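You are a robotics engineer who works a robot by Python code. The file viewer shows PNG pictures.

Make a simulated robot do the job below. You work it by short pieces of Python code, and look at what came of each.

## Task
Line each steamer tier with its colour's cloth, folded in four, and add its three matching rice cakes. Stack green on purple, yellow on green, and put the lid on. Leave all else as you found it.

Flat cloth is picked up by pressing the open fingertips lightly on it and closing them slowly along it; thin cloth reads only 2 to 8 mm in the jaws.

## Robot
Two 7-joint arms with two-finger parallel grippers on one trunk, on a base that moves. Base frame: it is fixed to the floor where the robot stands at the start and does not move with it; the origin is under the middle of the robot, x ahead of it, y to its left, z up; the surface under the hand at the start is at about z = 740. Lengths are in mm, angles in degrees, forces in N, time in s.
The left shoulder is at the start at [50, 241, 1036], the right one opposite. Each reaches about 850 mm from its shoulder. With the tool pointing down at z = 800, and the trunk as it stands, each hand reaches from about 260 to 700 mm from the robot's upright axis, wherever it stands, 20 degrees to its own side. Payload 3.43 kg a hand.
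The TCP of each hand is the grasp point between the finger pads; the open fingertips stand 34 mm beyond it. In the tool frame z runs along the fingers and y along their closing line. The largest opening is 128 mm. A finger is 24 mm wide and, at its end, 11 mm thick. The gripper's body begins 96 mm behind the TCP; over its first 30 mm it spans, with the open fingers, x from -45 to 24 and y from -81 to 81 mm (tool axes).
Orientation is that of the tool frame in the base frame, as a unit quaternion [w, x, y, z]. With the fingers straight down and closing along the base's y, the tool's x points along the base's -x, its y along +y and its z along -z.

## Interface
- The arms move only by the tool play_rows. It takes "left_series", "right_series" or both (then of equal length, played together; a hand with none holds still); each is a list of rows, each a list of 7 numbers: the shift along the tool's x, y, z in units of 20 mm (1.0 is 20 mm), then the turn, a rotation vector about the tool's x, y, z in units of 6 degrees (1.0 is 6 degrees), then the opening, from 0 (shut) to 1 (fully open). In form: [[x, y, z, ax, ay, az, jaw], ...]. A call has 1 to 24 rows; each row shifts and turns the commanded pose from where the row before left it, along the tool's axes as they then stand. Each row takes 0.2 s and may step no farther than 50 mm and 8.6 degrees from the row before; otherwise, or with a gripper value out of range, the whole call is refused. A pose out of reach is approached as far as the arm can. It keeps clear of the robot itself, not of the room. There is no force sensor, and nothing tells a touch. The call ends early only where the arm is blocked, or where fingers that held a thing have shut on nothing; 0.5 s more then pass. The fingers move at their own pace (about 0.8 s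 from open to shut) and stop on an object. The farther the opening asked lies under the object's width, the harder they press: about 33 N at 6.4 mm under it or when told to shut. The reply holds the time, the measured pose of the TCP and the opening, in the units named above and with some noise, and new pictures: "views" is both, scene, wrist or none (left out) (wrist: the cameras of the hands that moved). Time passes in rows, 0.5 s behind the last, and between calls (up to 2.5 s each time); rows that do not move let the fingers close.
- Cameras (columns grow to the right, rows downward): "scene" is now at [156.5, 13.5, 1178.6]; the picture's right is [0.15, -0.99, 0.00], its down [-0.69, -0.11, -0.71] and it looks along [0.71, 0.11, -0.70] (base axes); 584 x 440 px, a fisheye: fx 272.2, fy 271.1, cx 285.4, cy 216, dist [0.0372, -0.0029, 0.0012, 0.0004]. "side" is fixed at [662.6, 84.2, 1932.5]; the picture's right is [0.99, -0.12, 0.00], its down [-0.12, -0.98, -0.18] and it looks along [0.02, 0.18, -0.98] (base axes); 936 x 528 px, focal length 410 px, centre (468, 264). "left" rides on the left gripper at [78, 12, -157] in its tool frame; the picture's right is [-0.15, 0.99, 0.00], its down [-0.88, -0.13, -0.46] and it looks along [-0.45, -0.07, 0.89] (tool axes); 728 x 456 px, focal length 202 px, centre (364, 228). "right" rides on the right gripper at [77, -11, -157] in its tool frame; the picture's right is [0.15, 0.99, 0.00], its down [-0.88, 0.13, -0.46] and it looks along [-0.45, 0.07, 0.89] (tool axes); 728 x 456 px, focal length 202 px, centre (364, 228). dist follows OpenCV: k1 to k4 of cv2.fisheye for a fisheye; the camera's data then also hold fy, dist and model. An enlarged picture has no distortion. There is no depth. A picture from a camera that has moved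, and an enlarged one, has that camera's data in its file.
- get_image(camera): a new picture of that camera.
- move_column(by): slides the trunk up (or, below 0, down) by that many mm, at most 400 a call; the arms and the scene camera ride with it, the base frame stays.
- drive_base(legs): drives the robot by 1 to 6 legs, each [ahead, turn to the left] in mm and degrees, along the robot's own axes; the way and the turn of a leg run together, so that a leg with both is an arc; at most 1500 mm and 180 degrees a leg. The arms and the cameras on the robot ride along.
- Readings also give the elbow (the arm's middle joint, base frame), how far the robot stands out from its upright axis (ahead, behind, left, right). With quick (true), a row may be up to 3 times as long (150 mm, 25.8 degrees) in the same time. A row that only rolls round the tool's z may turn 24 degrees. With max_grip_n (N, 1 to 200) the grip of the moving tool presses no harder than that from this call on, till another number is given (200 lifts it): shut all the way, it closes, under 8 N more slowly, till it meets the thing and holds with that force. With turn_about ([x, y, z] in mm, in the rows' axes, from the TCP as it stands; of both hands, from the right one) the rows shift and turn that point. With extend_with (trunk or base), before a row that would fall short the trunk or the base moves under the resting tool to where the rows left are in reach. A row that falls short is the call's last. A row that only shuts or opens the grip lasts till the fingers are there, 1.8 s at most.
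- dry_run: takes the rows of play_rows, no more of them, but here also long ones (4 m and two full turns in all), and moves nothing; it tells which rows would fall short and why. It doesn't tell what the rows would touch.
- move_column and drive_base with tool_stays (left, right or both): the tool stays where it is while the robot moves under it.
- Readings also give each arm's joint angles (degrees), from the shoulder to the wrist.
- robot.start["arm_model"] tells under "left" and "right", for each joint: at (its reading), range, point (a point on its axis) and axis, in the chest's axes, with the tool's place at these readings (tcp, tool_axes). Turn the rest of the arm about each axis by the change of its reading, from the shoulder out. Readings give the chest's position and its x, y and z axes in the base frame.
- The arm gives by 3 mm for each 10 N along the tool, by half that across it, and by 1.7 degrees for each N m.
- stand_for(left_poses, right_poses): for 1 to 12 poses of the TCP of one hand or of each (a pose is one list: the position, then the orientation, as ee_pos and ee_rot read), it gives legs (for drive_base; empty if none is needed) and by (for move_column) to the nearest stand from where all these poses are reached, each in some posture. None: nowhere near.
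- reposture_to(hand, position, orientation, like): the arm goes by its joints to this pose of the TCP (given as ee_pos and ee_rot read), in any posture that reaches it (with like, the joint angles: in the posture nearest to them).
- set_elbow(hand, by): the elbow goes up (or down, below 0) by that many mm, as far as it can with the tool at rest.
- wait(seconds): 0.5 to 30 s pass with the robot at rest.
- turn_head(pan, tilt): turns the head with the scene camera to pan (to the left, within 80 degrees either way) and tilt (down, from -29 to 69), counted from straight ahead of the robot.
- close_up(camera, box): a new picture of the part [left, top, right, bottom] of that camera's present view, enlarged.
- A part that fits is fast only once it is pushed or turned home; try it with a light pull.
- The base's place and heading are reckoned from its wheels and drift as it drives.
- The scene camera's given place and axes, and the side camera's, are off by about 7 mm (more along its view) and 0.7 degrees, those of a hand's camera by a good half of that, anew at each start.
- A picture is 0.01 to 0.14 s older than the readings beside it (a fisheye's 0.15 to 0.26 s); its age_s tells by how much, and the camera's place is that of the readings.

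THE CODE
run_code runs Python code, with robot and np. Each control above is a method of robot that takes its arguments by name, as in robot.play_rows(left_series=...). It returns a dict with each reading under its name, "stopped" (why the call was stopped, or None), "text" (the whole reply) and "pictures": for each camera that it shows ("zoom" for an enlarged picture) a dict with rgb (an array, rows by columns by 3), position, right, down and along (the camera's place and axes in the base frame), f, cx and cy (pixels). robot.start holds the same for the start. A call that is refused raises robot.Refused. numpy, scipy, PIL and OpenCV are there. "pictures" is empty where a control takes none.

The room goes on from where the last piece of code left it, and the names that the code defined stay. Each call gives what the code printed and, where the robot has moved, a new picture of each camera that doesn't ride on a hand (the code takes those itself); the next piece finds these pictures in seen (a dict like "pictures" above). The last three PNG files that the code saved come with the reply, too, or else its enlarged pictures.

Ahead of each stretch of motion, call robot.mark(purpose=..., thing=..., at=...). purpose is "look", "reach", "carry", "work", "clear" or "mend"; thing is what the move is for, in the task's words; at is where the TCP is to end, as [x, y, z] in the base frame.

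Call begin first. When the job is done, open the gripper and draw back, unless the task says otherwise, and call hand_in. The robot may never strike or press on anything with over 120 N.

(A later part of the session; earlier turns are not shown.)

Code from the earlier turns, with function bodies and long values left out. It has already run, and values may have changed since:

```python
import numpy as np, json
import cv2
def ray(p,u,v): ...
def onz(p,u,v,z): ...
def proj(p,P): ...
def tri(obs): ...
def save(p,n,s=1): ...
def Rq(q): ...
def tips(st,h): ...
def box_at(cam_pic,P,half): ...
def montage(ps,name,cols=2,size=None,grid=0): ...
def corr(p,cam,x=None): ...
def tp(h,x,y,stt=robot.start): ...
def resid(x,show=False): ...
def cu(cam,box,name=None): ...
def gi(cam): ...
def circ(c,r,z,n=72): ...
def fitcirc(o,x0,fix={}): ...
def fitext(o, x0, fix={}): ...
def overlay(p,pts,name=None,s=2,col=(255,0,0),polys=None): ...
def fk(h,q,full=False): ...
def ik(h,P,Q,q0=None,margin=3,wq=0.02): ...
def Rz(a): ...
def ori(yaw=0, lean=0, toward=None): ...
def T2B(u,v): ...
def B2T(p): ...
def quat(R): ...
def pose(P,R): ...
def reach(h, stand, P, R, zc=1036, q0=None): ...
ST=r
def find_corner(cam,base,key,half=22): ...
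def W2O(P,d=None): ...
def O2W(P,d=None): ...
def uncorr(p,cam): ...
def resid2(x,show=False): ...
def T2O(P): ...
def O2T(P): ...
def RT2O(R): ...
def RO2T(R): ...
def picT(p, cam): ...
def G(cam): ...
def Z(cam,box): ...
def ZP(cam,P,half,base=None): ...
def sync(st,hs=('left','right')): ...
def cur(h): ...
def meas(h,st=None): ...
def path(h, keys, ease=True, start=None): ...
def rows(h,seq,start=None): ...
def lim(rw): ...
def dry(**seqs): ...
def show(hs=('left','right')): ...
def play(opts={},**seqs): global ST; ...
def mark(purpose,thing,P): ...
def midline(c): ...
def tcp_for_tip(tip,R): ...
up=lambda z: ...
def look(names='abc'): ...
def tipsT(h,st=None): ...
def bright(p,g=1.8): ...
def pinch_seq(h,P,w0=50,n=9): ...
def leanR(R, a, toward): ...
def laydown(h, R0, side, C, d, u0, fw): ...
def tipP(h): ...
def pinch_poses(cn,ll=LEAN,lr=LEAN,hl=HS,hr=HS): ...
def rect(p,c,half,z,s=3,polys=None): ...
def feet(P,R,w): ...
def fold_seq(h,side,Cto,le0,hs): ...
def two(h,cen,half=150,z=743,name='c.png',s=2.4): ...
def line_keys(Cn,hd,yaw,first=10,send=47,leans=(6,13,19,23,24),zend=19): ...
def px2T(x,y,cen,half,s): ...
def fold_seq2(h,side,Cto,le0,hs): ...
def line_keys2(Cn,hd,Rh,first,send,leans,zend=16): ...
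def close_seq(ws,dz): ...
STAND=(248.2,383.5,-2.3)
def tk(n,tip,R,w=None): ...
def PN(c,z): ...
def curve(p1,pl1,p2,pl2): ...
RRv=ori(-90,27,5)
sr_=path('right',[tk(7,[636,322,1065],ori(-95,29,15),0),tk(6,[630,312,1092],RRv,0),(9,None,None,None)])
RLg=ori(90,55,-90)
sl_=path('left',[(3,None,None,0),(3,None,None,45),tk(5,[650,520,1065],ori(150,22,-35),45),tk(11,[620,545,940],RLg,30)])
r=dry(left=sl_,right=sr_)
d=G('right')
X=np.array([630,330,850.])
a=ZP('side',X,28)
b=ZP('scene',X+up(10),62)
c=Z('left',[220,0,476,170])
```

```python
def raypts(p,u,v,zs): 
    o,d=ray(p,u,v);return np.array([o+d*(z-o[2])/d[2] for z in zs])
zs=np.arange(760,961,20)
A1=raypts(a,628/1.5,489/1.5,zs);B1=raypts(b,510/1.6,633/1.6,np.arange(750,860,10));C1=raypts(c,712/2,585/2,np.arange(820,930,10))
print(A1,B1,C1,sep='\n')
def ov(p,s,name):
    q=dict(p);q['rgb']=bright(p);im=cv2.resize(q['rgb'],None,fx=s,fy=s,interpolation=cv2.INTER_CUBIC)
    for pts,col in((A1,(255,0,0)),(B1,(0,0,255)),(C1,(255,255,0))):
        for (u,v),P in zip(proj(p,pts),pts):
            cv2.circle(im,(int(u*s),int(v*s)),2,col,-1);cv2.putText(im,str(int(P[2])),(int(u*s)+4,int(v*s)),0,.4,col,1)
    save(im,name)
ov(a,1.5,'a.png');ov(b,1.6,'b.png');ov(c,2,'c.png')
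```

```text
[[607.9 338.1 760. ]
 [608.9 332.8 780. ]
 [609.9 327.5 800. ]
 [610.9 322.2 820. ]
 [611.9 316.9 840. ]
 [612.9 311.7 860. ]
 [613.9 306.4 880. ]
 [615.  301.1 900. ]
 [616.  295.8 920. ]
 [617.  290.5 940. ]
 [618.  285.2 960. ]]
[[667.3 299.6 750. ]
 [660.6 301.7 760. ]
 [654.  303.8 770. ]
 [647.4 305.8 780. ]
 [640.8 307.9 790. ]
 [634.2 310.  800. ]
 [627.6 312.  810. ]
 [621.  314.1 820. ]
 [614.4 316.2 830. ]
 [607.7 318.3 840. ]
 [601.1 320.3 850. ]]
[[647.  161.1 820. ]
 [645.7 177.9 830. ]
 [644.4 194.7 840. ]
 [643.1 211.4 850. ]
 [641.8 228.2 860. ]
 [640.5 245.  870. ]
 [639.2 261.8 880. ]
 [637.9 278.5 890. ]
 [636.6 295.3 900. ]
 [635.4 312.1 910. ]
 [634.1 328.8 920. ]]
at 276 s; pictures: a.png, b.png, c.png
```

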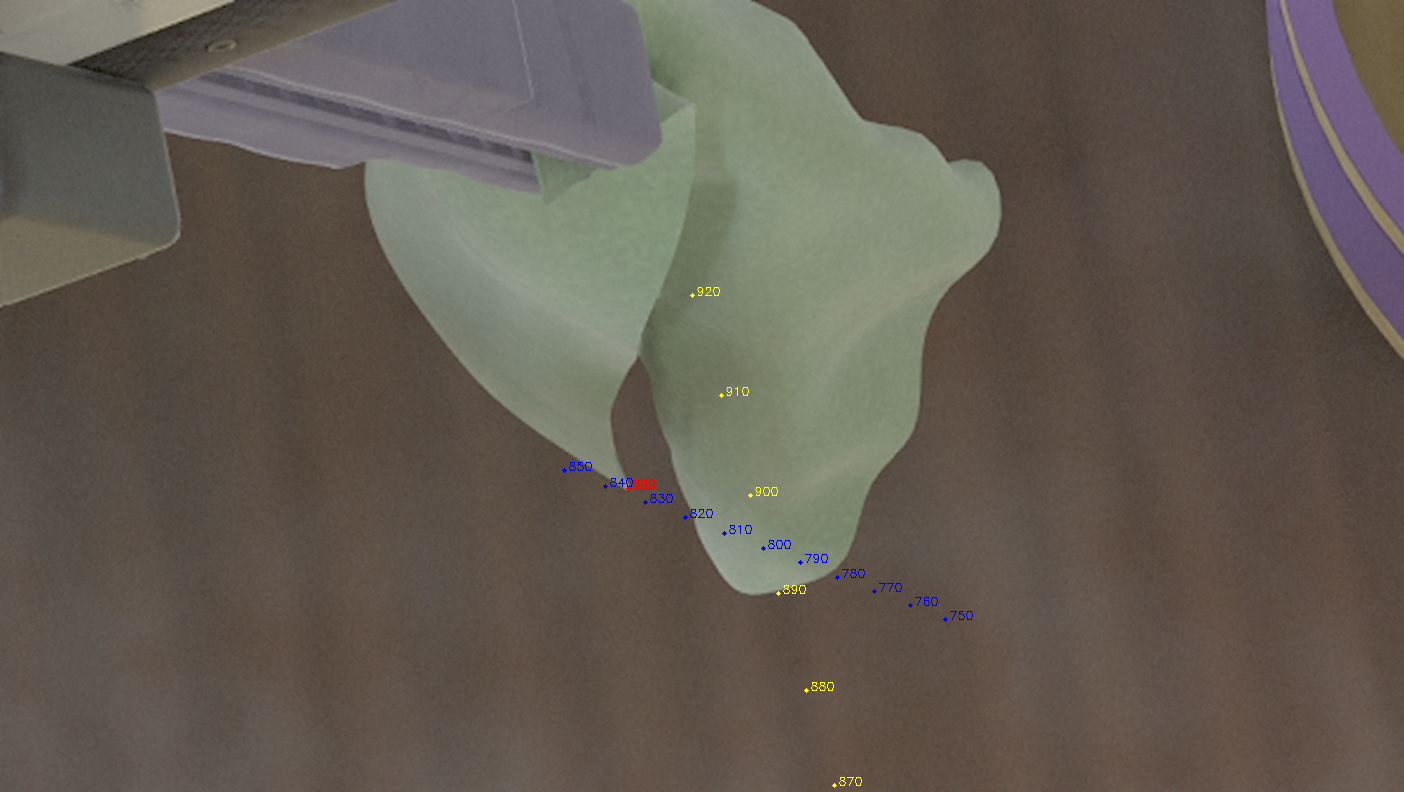

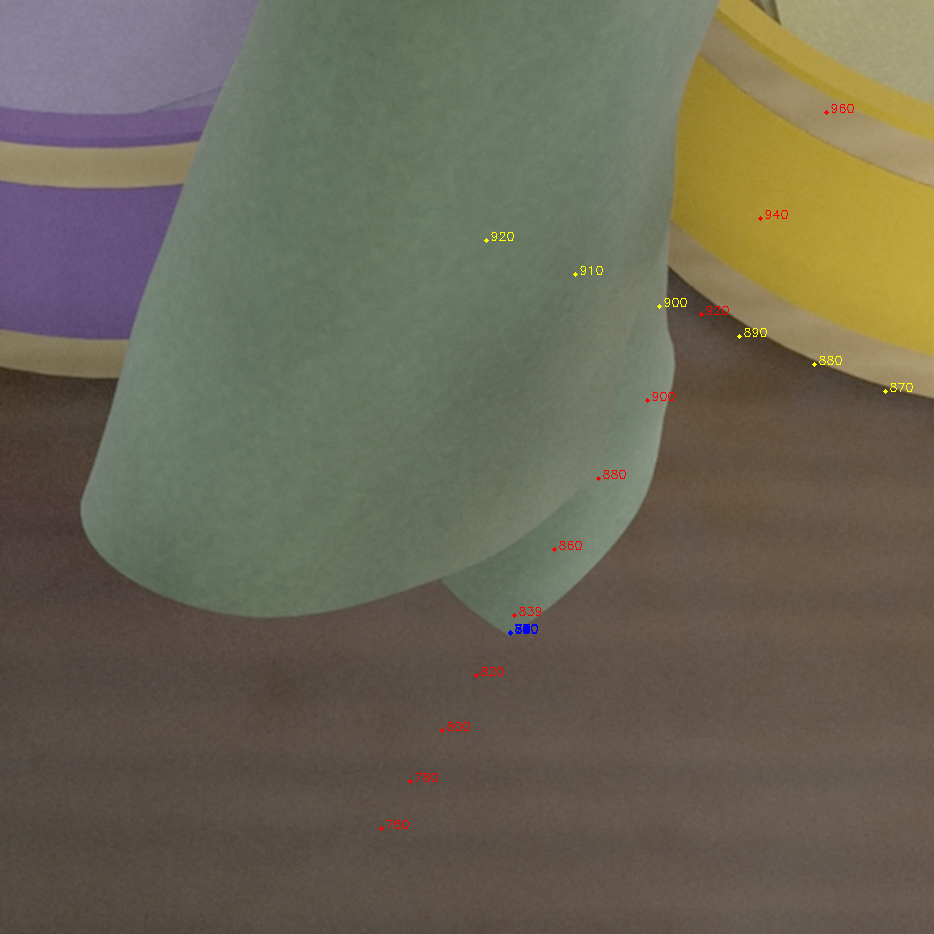

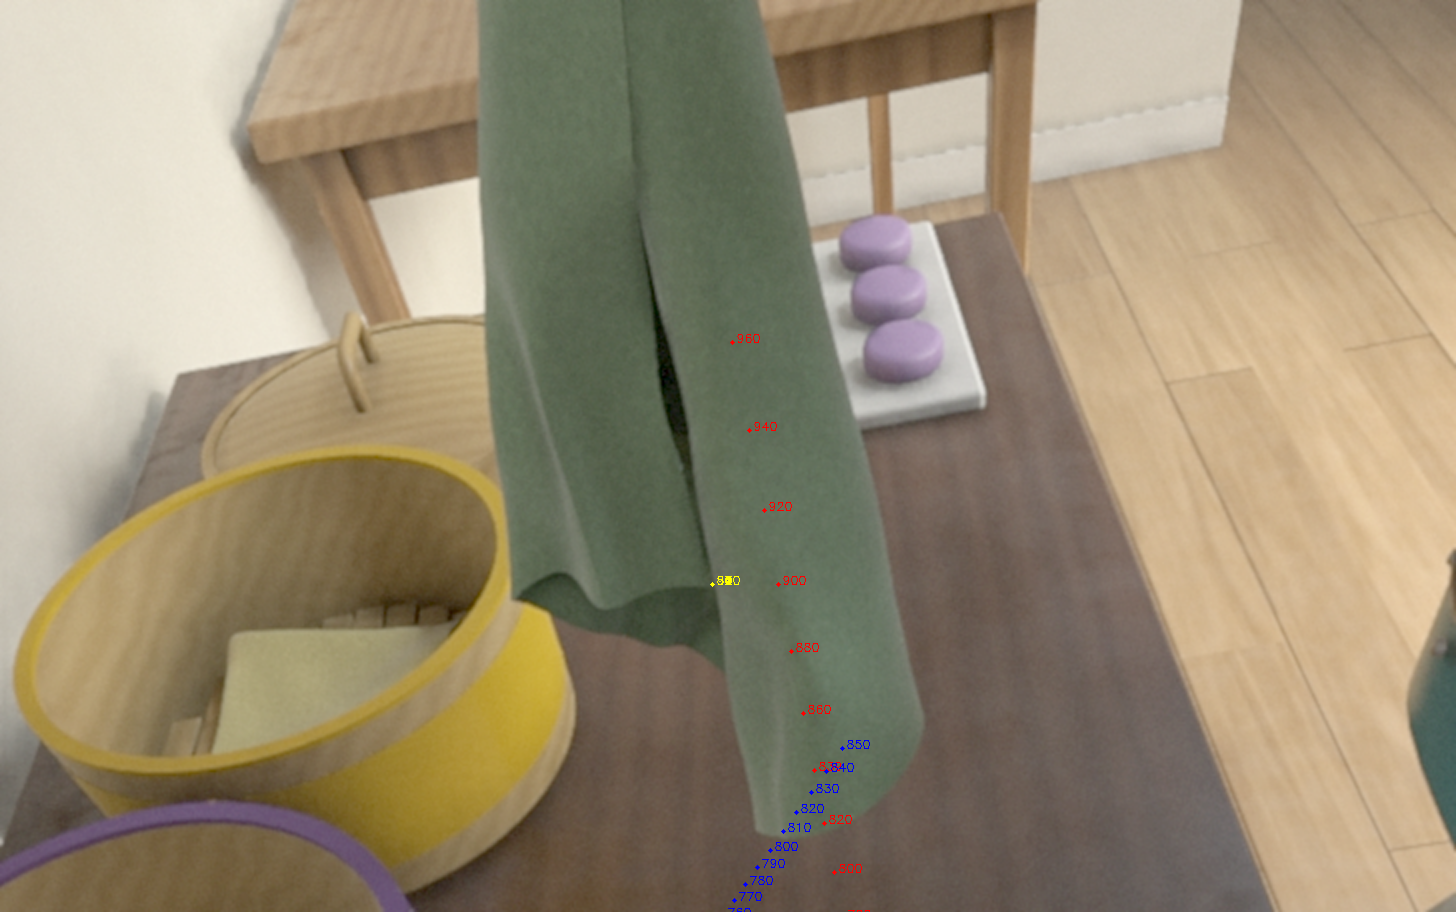

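```python
for yaw,le,tw in((-245,25,15),(-235,25,25),(-225,25,35)):
    Re=ori(yaw,le,tw)
    sr_=path('right',[tk(11,[640,325,1088],ori((-90+yaw)/2,26,(5+tw)/2),0),tk(12,[650,340,1080],Re,0)])
    r=dry(right=sr_)
```

```text
right 23 rows, max step (np.float64(1.9), np.float64(8.5))
every row is in reach
right 23 rows, max step (np.float64(1.9), np.float64(8.0))
every row is in reach
right 23 rows, max step (np.float64(1.9), np.float64(7.5))
every row is in reach
at 276 s; pictures: scene, side
```

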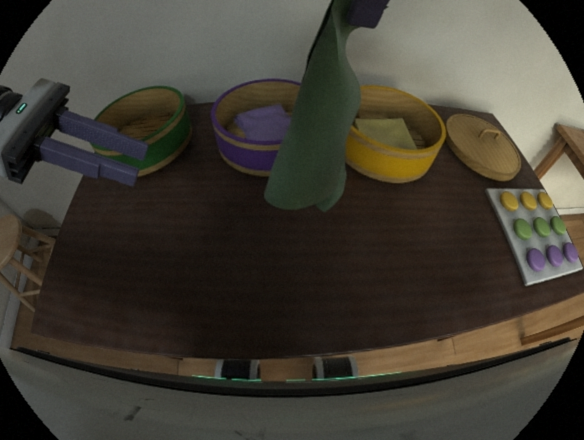

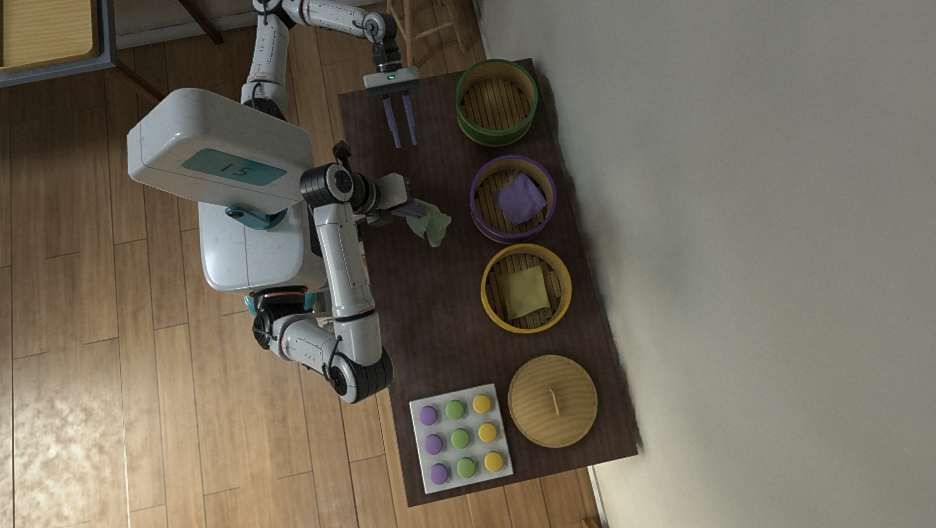

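```python
Re=ori(-238,25,22)
sr_=path('right',[tk(11,[640,325,1088],ori(-164,26,13),0),tk(12,[650,340,1080],Re,0)])
mark('mend','green cloth',sr_[-1][0])
ok=play(right=sr_)
```

```text
NOTE ["right joints allow a turn about the tool's z of: [60.0, -310.0]"]
right T [ 637.4  334.  1110.8] err [0.69, -0.66, -0.01] rot err [-0.2  0.   0.2] w 1.8 q [142.8, 25.9, -94.6, 101.3, -59.5, 83.6, 132.5] elbow [ 457.   16. 1264.]
t 281.3 base [224.3, 394.2, 2.9] chest z 1035.8
at 281 s; pictures: scene, side
```

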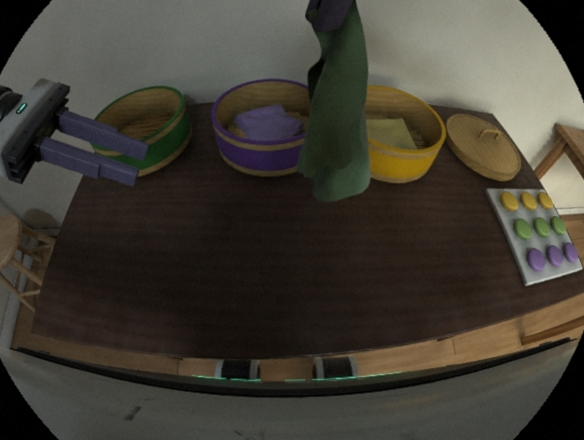

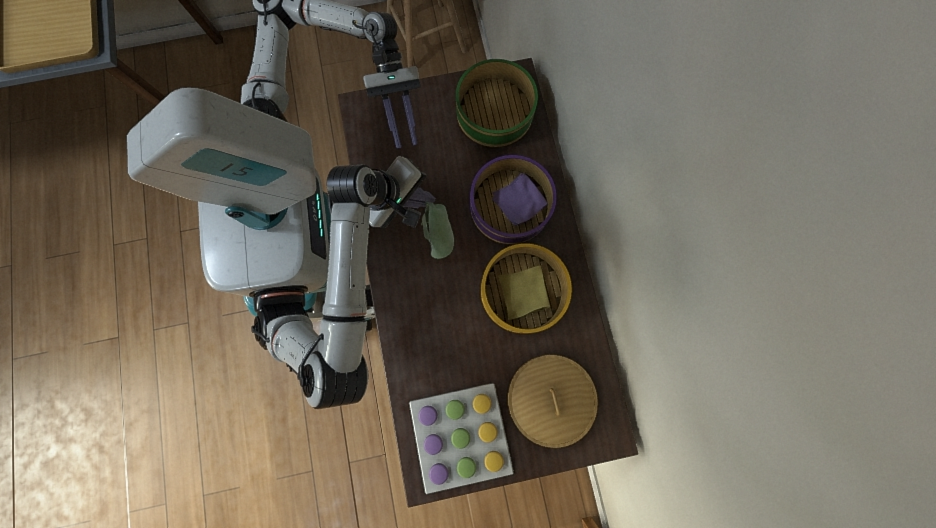

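```python
X=np.array([650,340,880.])
a=ZP('side',X,32);b=ZP('scene',X+up(10),75);c=Z('left',[200,0,500,200])
save(bright(a),'a.png',1.5);save(bright(b),'b.png',1.6);save(bright(c),'c.png',2)
print(a['rgb'].shape,b['rgb'].shape,c['rgb'].shape)
```

```text
(528, 936, 3) (584, 584, 3) (456, 728, 3)
at 284 s; pictures: a.png, b.png, c.png
```

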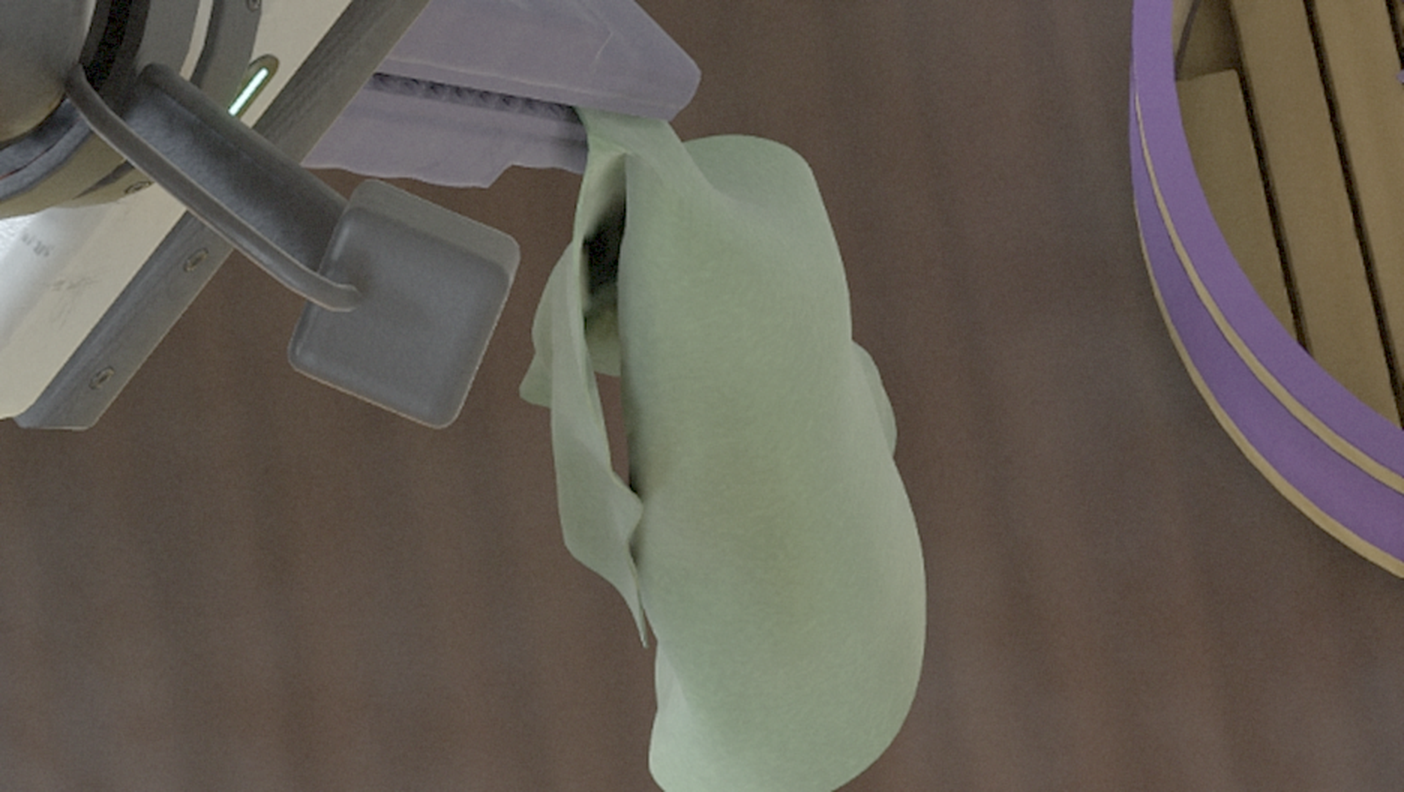

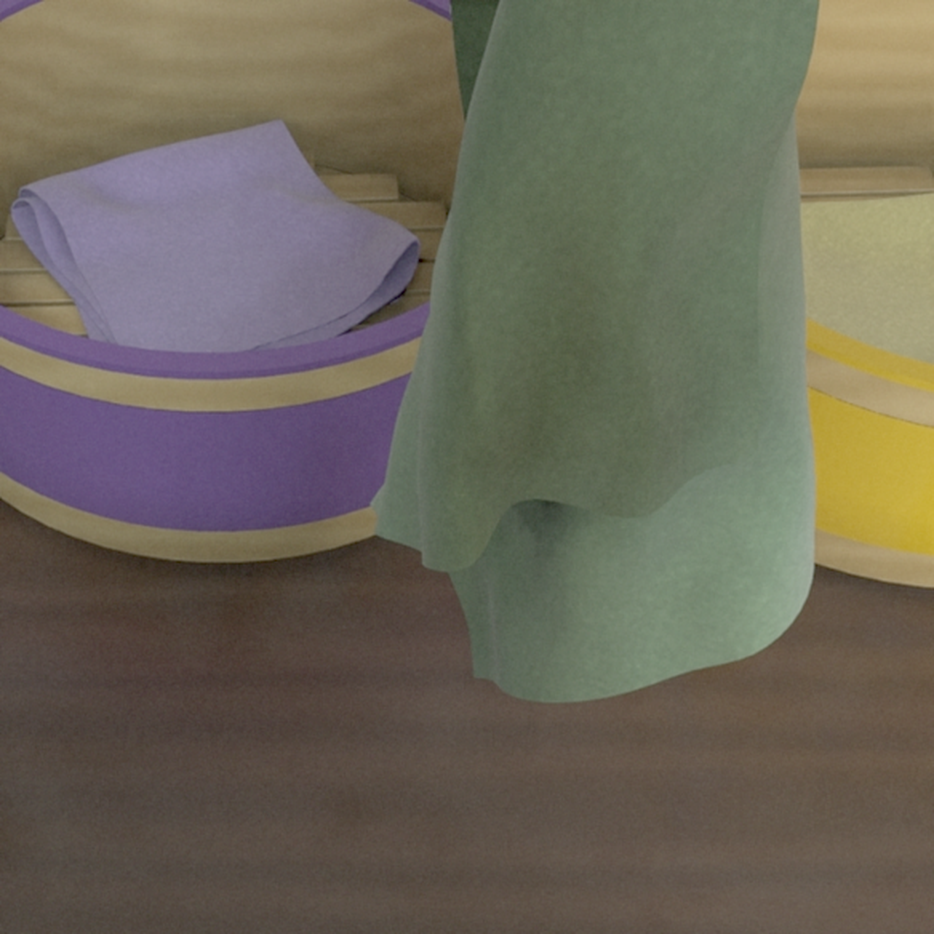

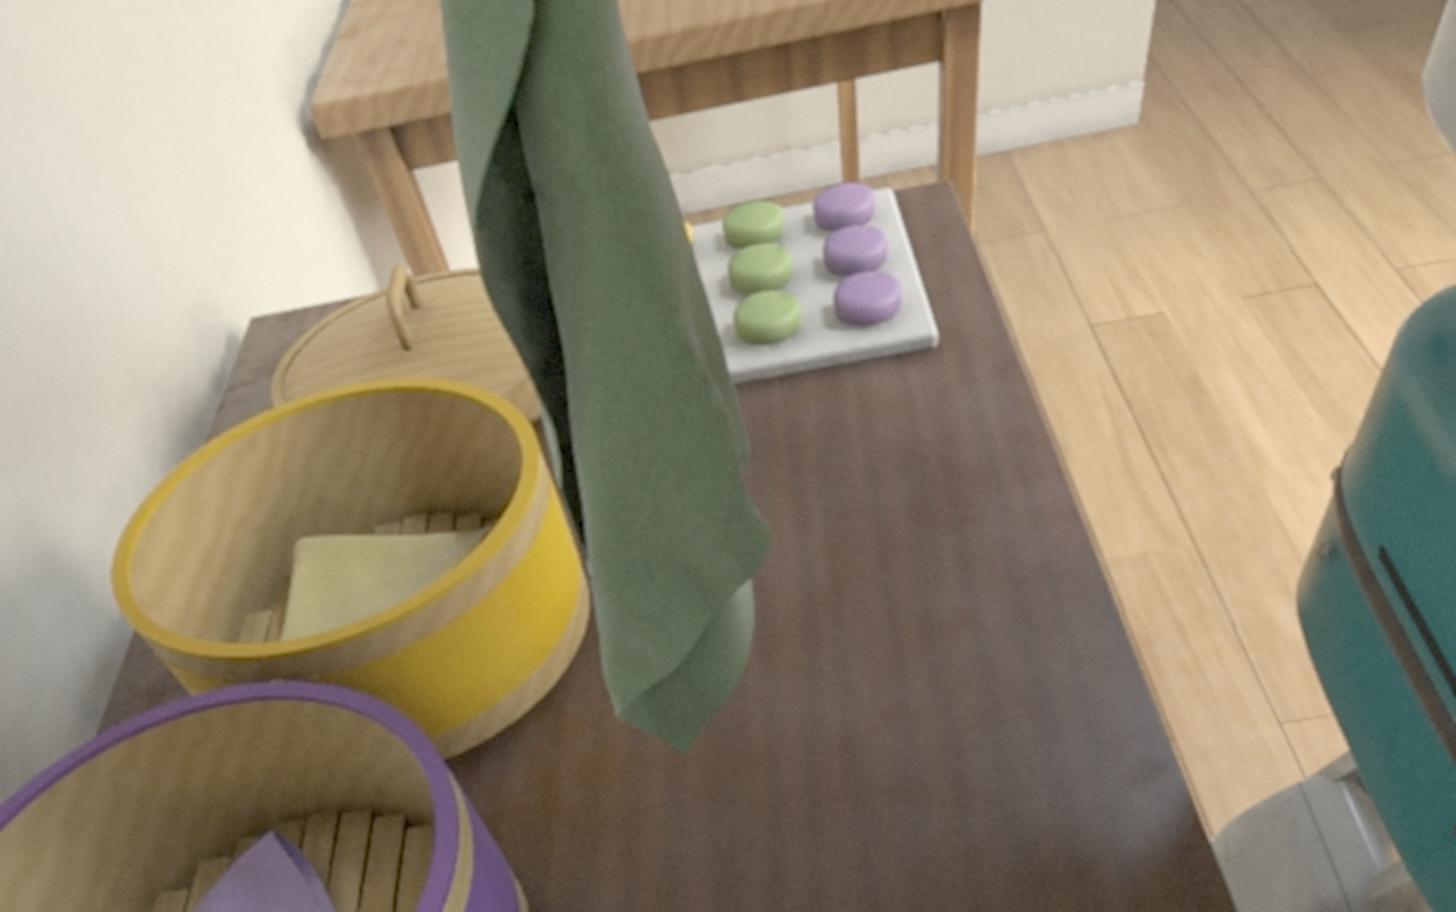

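```python
c2=Z('left',[280,50,400,170]);d=G('right');b2=ZP('scene',[650,340,960],110)
save(bright(c2),'c2.png',2);save(bright(Z('right',[220,60,520,300])),'d.png',1.6);save(bright(b2),'b2.png',1.6)
print(c2['rgb'].shape)
```

```text
(456, 728, 3)
at 284 s; pictures: c2.png, d.png, b2.png
```

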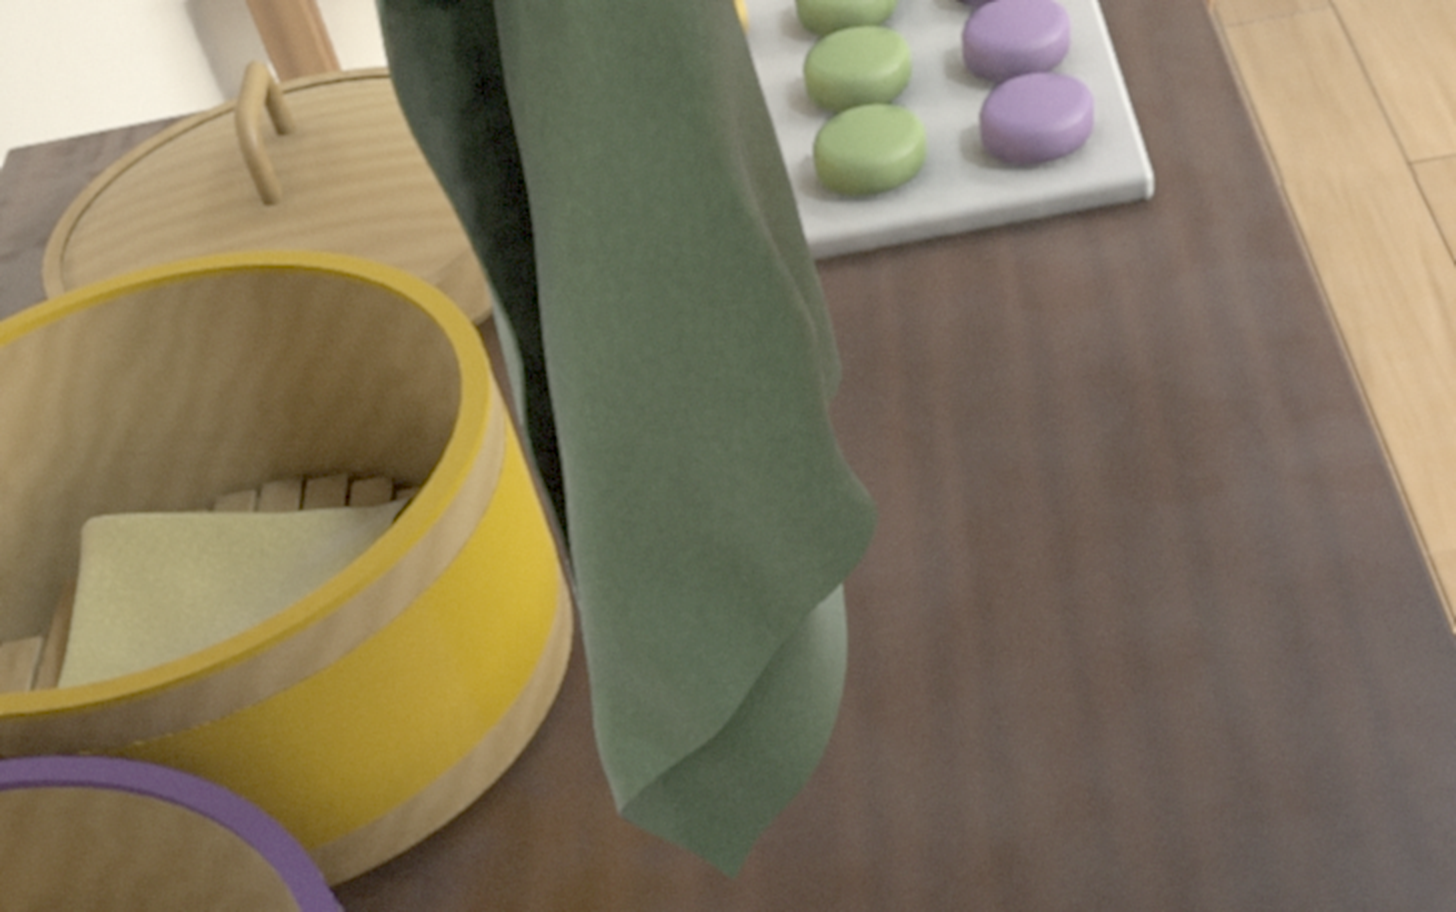

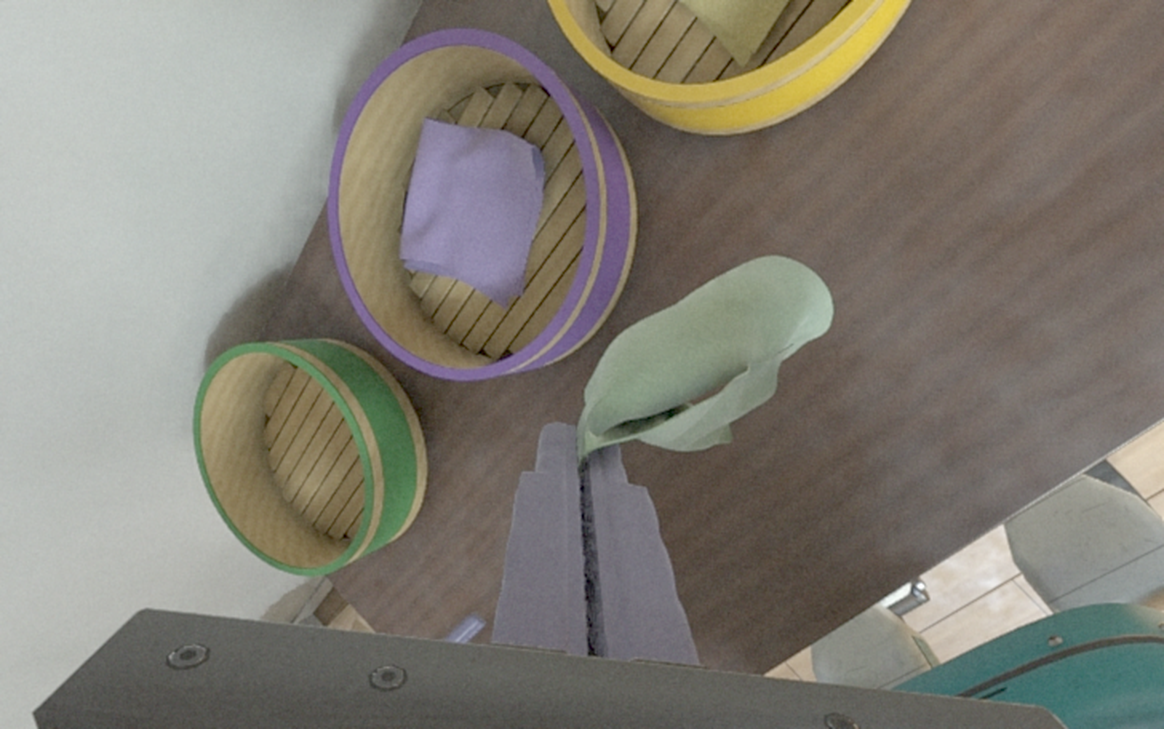

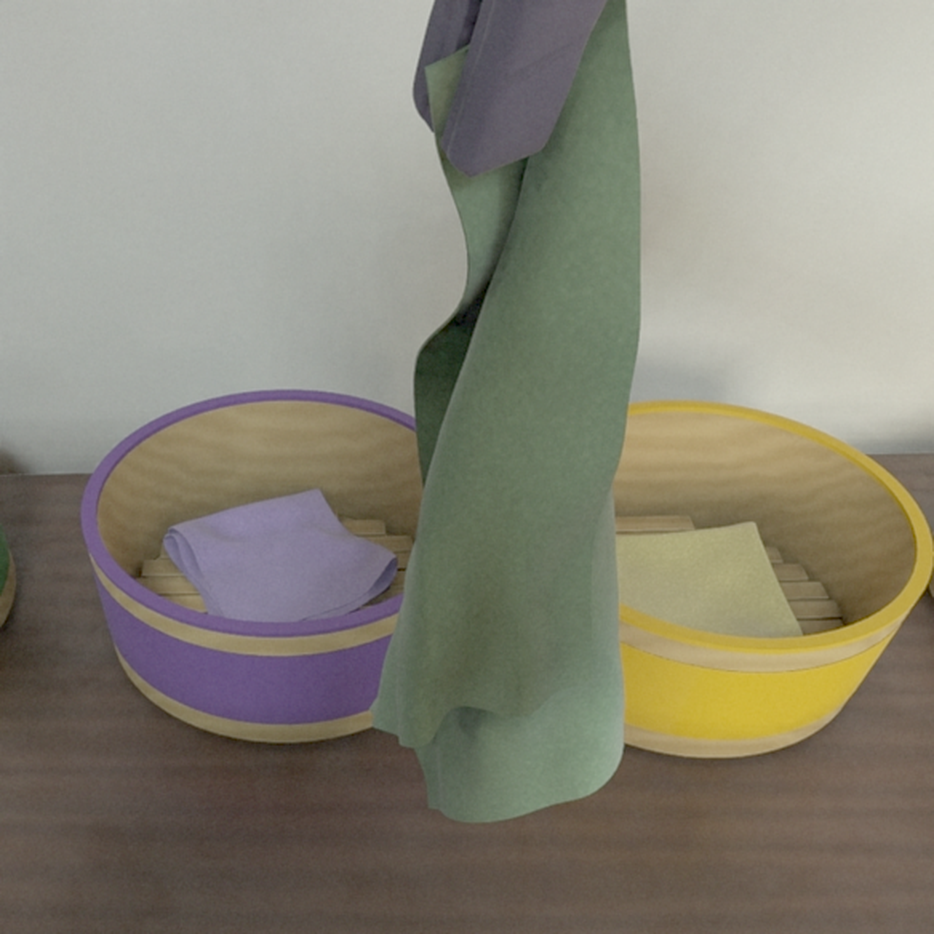

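```python
S=lambda l,s:[(x/s,y/s) for x,y in l]
eL=S([(535,0),(515,90),(490,170),(478,240),(500,320),(540,400),(560,470),(575,530),(590,570)],2)
eSide=S([(665,120),(685,143),(740,135),(790,150),(815,185),(840,270),(852,340),(880,390),(895,440),(893,460)],1.5)
eSc=S([(440,150),(462,220),(467,270),(455,315),(418,350),(414,400),(424,480)],1.6)
print(curve(c,eL,a,eSide));print(curve(c,eL[:5],b2,eSc))
# left lobe's far silhouette, and bottom corner
print(tri([(c2,737/2,877/2),(b,476/1.6,678/1.6)]),tri([(c2,620/2,808/2),(b,378/1.6,532/1.6)]),tri([(c2,875/2,520/2),(b,430/1.6,568/1.6)]),tri([(a,645/1.5,648/1.5),(b,742/1.6,465/1.6)]))
for u,v in eL: 
    o,d=ray(c,u,v);print([np.round(o+d*(vv-o[1])/d[1]) for vv in (360,330,300)])
for u,v in S([(520,130),(545,270),(565,400),(585,520),(605,660)],2):
    o,d=ray(c,u,v);print('lobe',[np.round(o+d*(vv-o[1])/d[1]) for vv in (360,340)])
```

```text
[[ 651.6  343.  1043.9    3.8]
 [ 657.4  344.1 1031.     0. ]
 [ 668.3  346.6 1019.     0.1]
 [ 677.1  346.1 1006.1    0. ]
 [ 677.2  351.5  990.4    0. ]
 [ 685.1  299.5  945.     0.1]
 [ 671.6  366.3  957.6    0. ]
 [ 685.9  310.4  905.3    0. ]
 [ 670.6  375.9  931.7    0. ]]
[[ 648.2  339.6 1043.2    0.1]
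 [ 657.6  343.  1030.7    0. ]
 [ 668.4  346.7 1019.     0. ]
 [ 677.2  345.5 1005.9    0.1]
 [ 679.3  342.6  986.9    0. ]]
(array([666.6, 322.6, 798.7]), [np.float64(0.5514002088020297), np.float64(0.5514002088018846)]) (array([682.4, 350.7, 849.6]), [np.float64(4.0739822793005995), np.float64(4.073982279300666)]) (array([612.5, 347.9, 911.5]), [np.float64(1.668198283573463), np.float64(1.6681982835734597)]) (array([629.2, 279.8, 918.3]), [np.float64(1.6167379690639108), np.float64(1.616737969063848)])
[array([ 646.,  360., 1048.]), array([ 649.,  330., 1041.]), array([ 653.,  300., 1035.])]
[array([ 655.,  360., 1035.]), array([ 660.,  330., 1027.]), array([ 664.,  300., 1020.])]
[array([ 666.,  360., 1023.]), array([ 672.,  330., 1014.]), array([ 677.,  300., 1005.])]
[array([ 674.,  360., 1011.]), array([ 681.,  330., 1001.]), array([687., 300., 990.])]
[array([675., 360., 994.]), array([682., 330., 982.]), array([689., 300., 970.])]
[array([672., 360., 974.]), array([678., 330., 959.]), array([685., 300., 945.])]
[array([673., 360., 954.]), array([680., 330., 938.]), array([686., 300., 922.])]
[array([675., 360., 935.]), array([681., 330., 917.]), array([688., 300., 899.])]
[array([674., 360., 921.]), array([681., 330., 902.]), array([688., 300., 882.])]
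lobe [array([ 656.,  360., 1029.]), array([ 660.,  340., 1023.])]
lobe [array([ 660.,  360., 1002.]), array([663., 340., 995.])]
lobe [array([665., 360., 973.]), array([669., 340., 963.])]
lobe [array([671., 360., 938.]), array([675., 340., 926.])]
lobe [array([680., 360., 886.]), array([685., 340., 871.])]
at 284 s; pictures: none, as the robot has not moved
```

```python
hl=-100;RLg=ori(hl+180,68,hl);fl=np.array([np.cos(np.radians(hl)),np.sin(np.radians(hl)),0])
t0=np.array([692,375,995.])
for t in (t0,[683,315,975],[682,278,895]): print(reach('left',STAND,tcp_for_tip(t,RLg),RLg,q0=ST['left_joint angles']))
sl_=path('left',[tk(5,[685,470,985],ori(83,63,-97),22),tk(6,t0,RLg,22)])
r=dry(left=sl_)
mark('mend','green cloth',sl_[-1][0])
if 'every row is in reach' in r['text']:
    ok=play(left=sl_)
    a=ZP('side',[670,330,940],32);b=ZP('scene',[660,330,950],90);c=ZP('left',[680,330,945],100)
    save(bright(a),'a.png',1.5);save(bright(b),'b.png',1.6);save(bright(c),'c.png',2)
```

```text
(array([ 92.,  50., -81.,  98., -31.,  58., -62.]), np.float64(0.0), 432)
(array([ 91.,  43., -85.,  99., -34.,  49., -60.]), np.float64(0.0), 425)
(array([ 83.,  37., -88.,  98., -38.,  41., -66.]), np.float64(0.0), 431)
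left 11 rows, max step (np.float64(27.0), np.float64(2.6))
every row is in reach
NOTE ["left joints allow a turn about the tool's z of: [130.0, -280.0]"]
left T [ 697.9  406.3 1007.6] err [0.47, 0.27, -0.14] rot err [-0.   0.   0.1] w 21.0 q [87.8, 49.1, -76.0, 97.4, -35.0, 59.4, -59.4] elbow [ 533.  835. 1032.]
t 286.2 base [224.3, 394.2, 2.9] chest z 1035.1
at 286 s; pictures: scene, side, a.png, b.png, c.png
```

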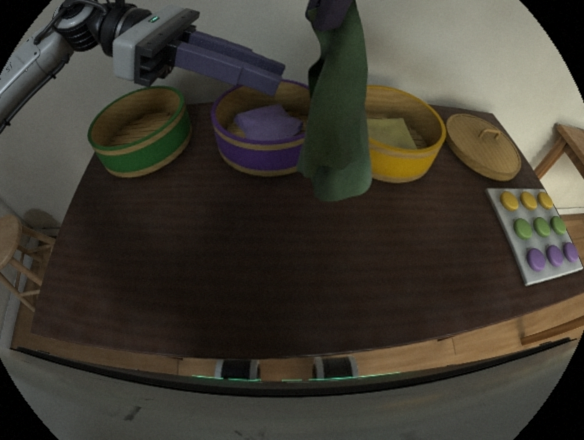

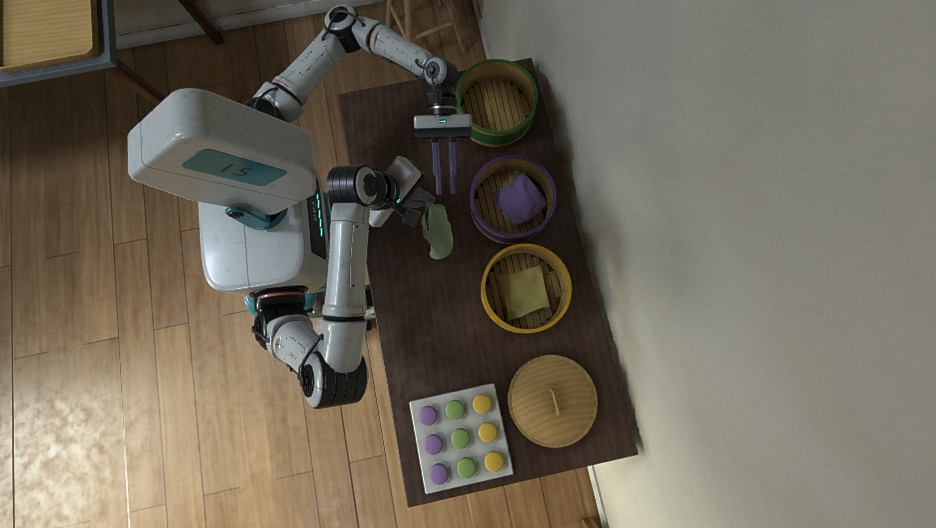

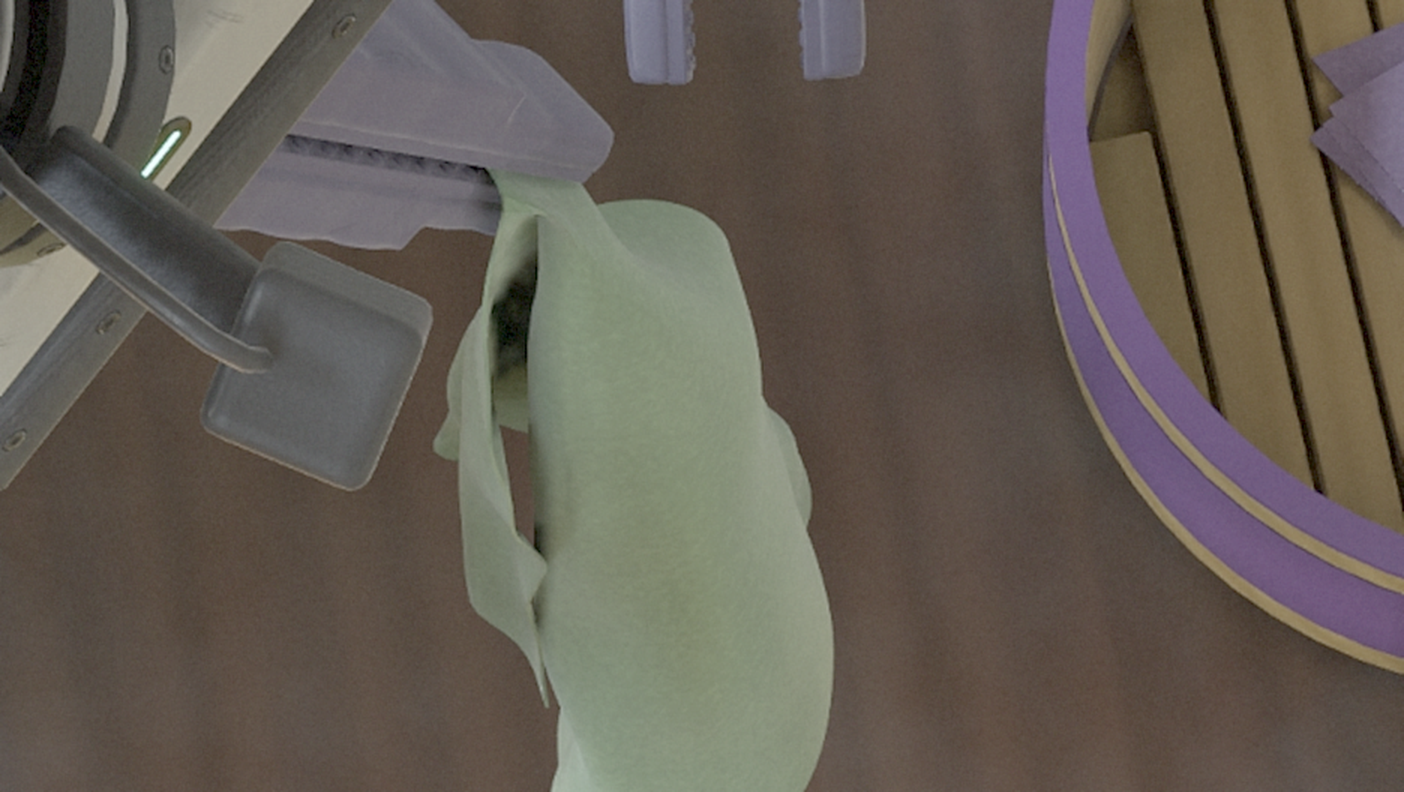

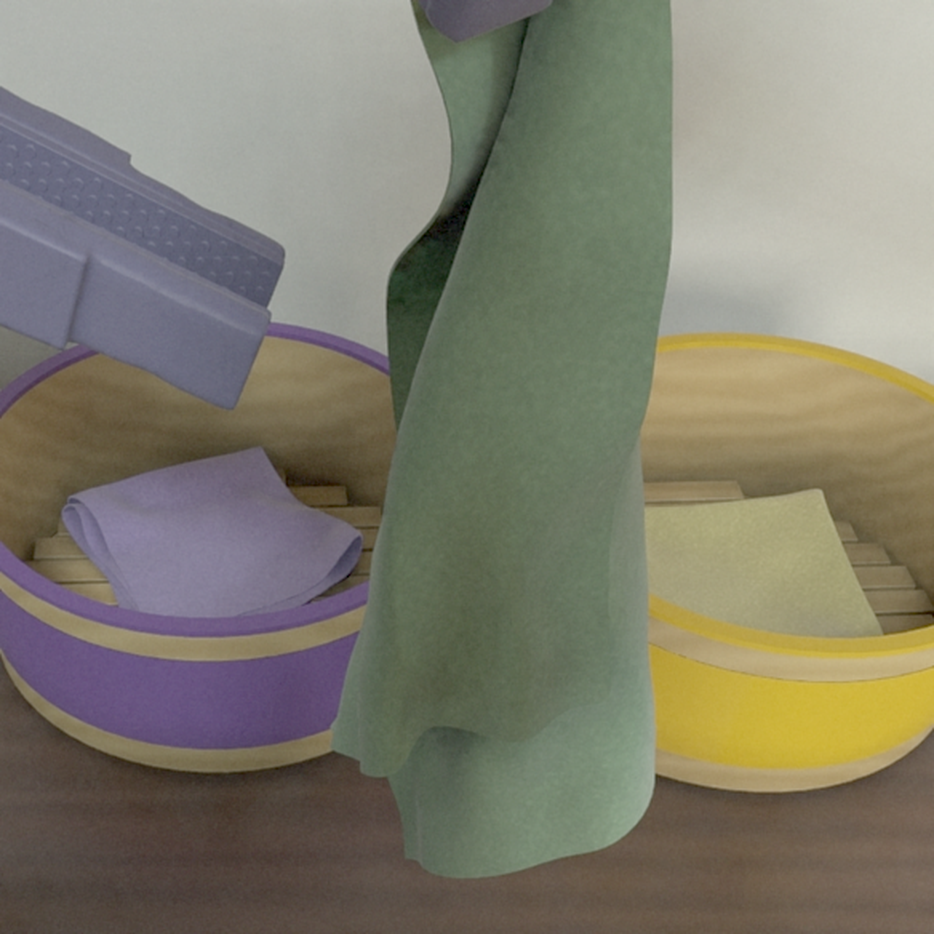

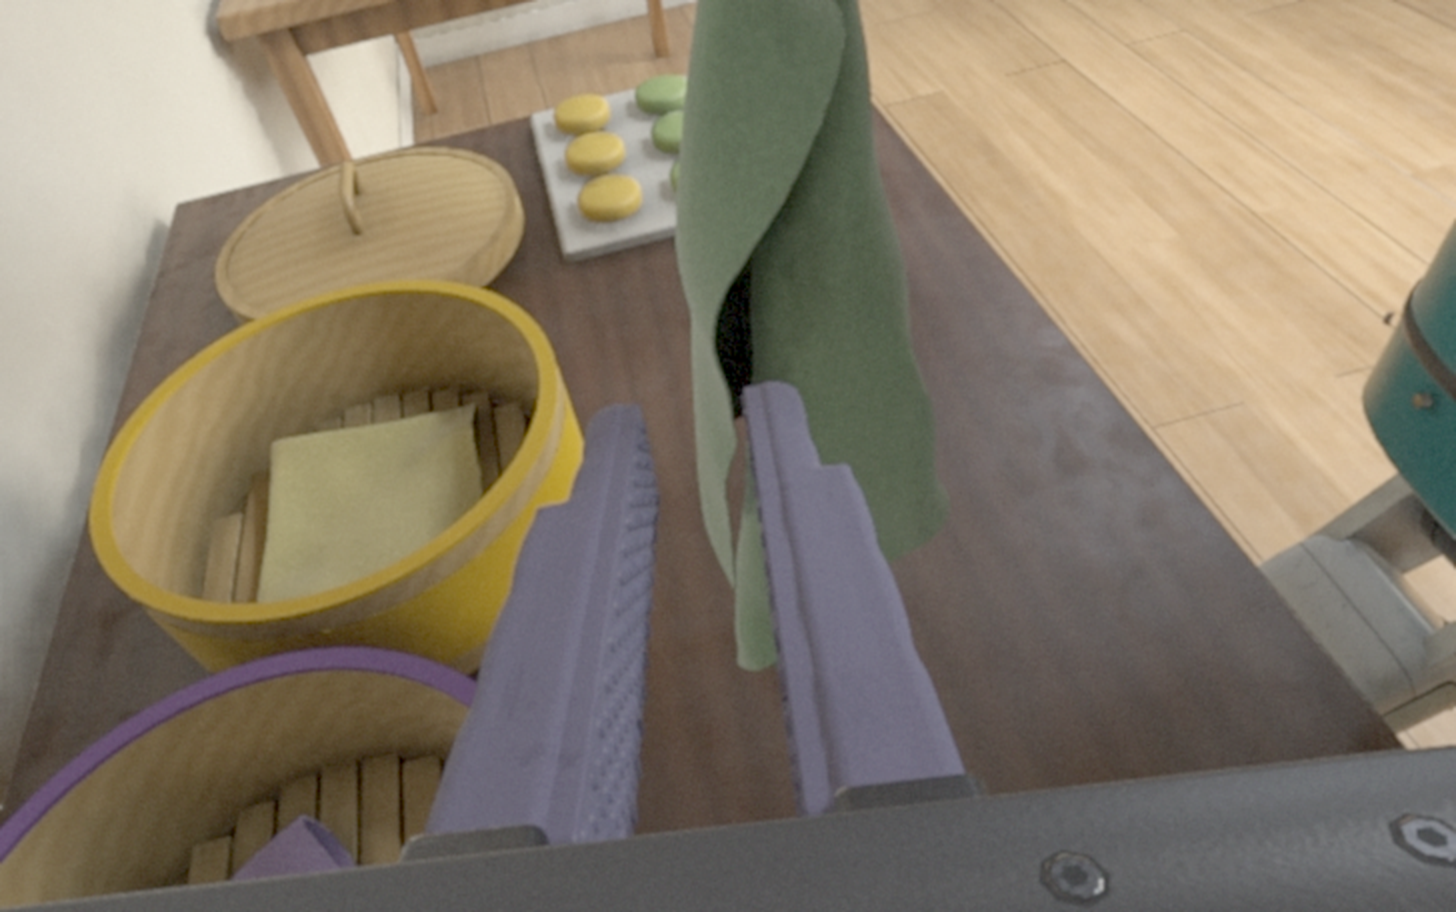

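```python
e1=S([(715,330),(720,365),(728,400),(738,440),(728,490),(731,540),(735,588)],2)
e2=S([(380,-20),(385,20),(400,110),(440,190),(490,280),(520,370),(530,450),(555,520),(577,595),(590,640)],2)
print(curve(c,e1,c2,e2))
for u,v in S([(735,588),(700,500),(693,380)],2):
    o,d=ray(c,u,v);print([np.round(o+d*(vv-o[1])/d[1]) for vv in (330,315,300,285,270)])
for u,v in S([(750,280),(752,380),(748,450),(738,560),(740,660)],2):
    o,d=ray(c,u,v);print('lobe',[np.round(o+d*(vv-o[1])/d[1]) for vv in (345,330,315)])
print(raypts(a,810/1.5,500/1.5,[860,880,900,920]),raypts(a,770/1.5,405/1.5,[860,880,900,920,940]))
```

```text
[[679.7 340.9 999.2   0. ]
 [680.1 342.9 990.    0. ]
 [678.5 336.9 972.5   0.1]
 [677.1 335.4 955.7   0.1]
 [681.4 329.4 929.7   0. ]
 [682.8 325.7 901.1   0. ]
 [683.8 331.4 884.2   1.5]]
[array([685., 330., 881.]), array([683., 315., 860.]), array([681., 300., 839.]), array([680., 285., 818.]), array([678., 270., 797.])]
[array([690., 330., 929.]), array([689., 315., 912.]), array([688., 300., 895.]), array([687., 285., 878.]), array([686., 270., 861.])]
[array([686., 330., 976.]), array([684., 315., 963.]), array([683., 300., 950.]), array([681., 285., 937.]), array([679., 270., 924.])]
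lobe [array([ 671.,  345., 1014.]), array([ 668.,  330., 1003.]), array([665., 315., 992.])]
lobe [array([673., 345., 985.]), array([670., 330., 971.]), array([667., 315., 957.])]
lobe [array([676., 345., 961.]), array([674., 330., 945.]), array([671., 315., 929.])]
lobe [array([684., 345., 915.]), array([682., 330., 895.]), array([680., 315., 876.])]
lobe [array([689., 345., 859.]), array([688., 330., 835.]), array([686., 315., 810.])]
[[688.5 327.6 860. ]
 [688.1 322.  880. ]
 [687.7 316.4 900. ]
 [687.3 310.8 920. ]] [[684.2 350.4 860. ]
 [683.9 344.3 880. ]
 [683.6 338.3 900. ]
 [683.2 332.3 920. ]
 [682.9 326.3 940. ]]
at 286 s; pictures: none, as the robot has not moved
```

```python
sl_=path('left',[tk(3,[687,343,985],RLg,22),tk(3,[684.5,314,972],RLg,22)])
ok=play(left=sl_)
a=ZP('side',[670,330,940],32);b=ZP('scene',[660,330,950],90);c=ZP('left',[680,320,950],90)
montage([bright(a),bright(b),bright(c)],'c.png')
```

```text
NOTE ["left joints allow a turn about the tool's z of: [130.0, -280.0]"]
left T [690.5 345.5 984.6] err [0.48, 0.5, -0.14] rot err [0.1 0.  0. ] w 21.0 q [86.5, 41.9, -78.5, 98.8, -39.9, 51.0, -56.1] elbow [ 559.  805. 1024.]
t 287.7 base [224.3, 394.2, 2.9] chest z 1035.1
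c.png tile 936 584
at 289 s; pictures: scene, side, c.png
```

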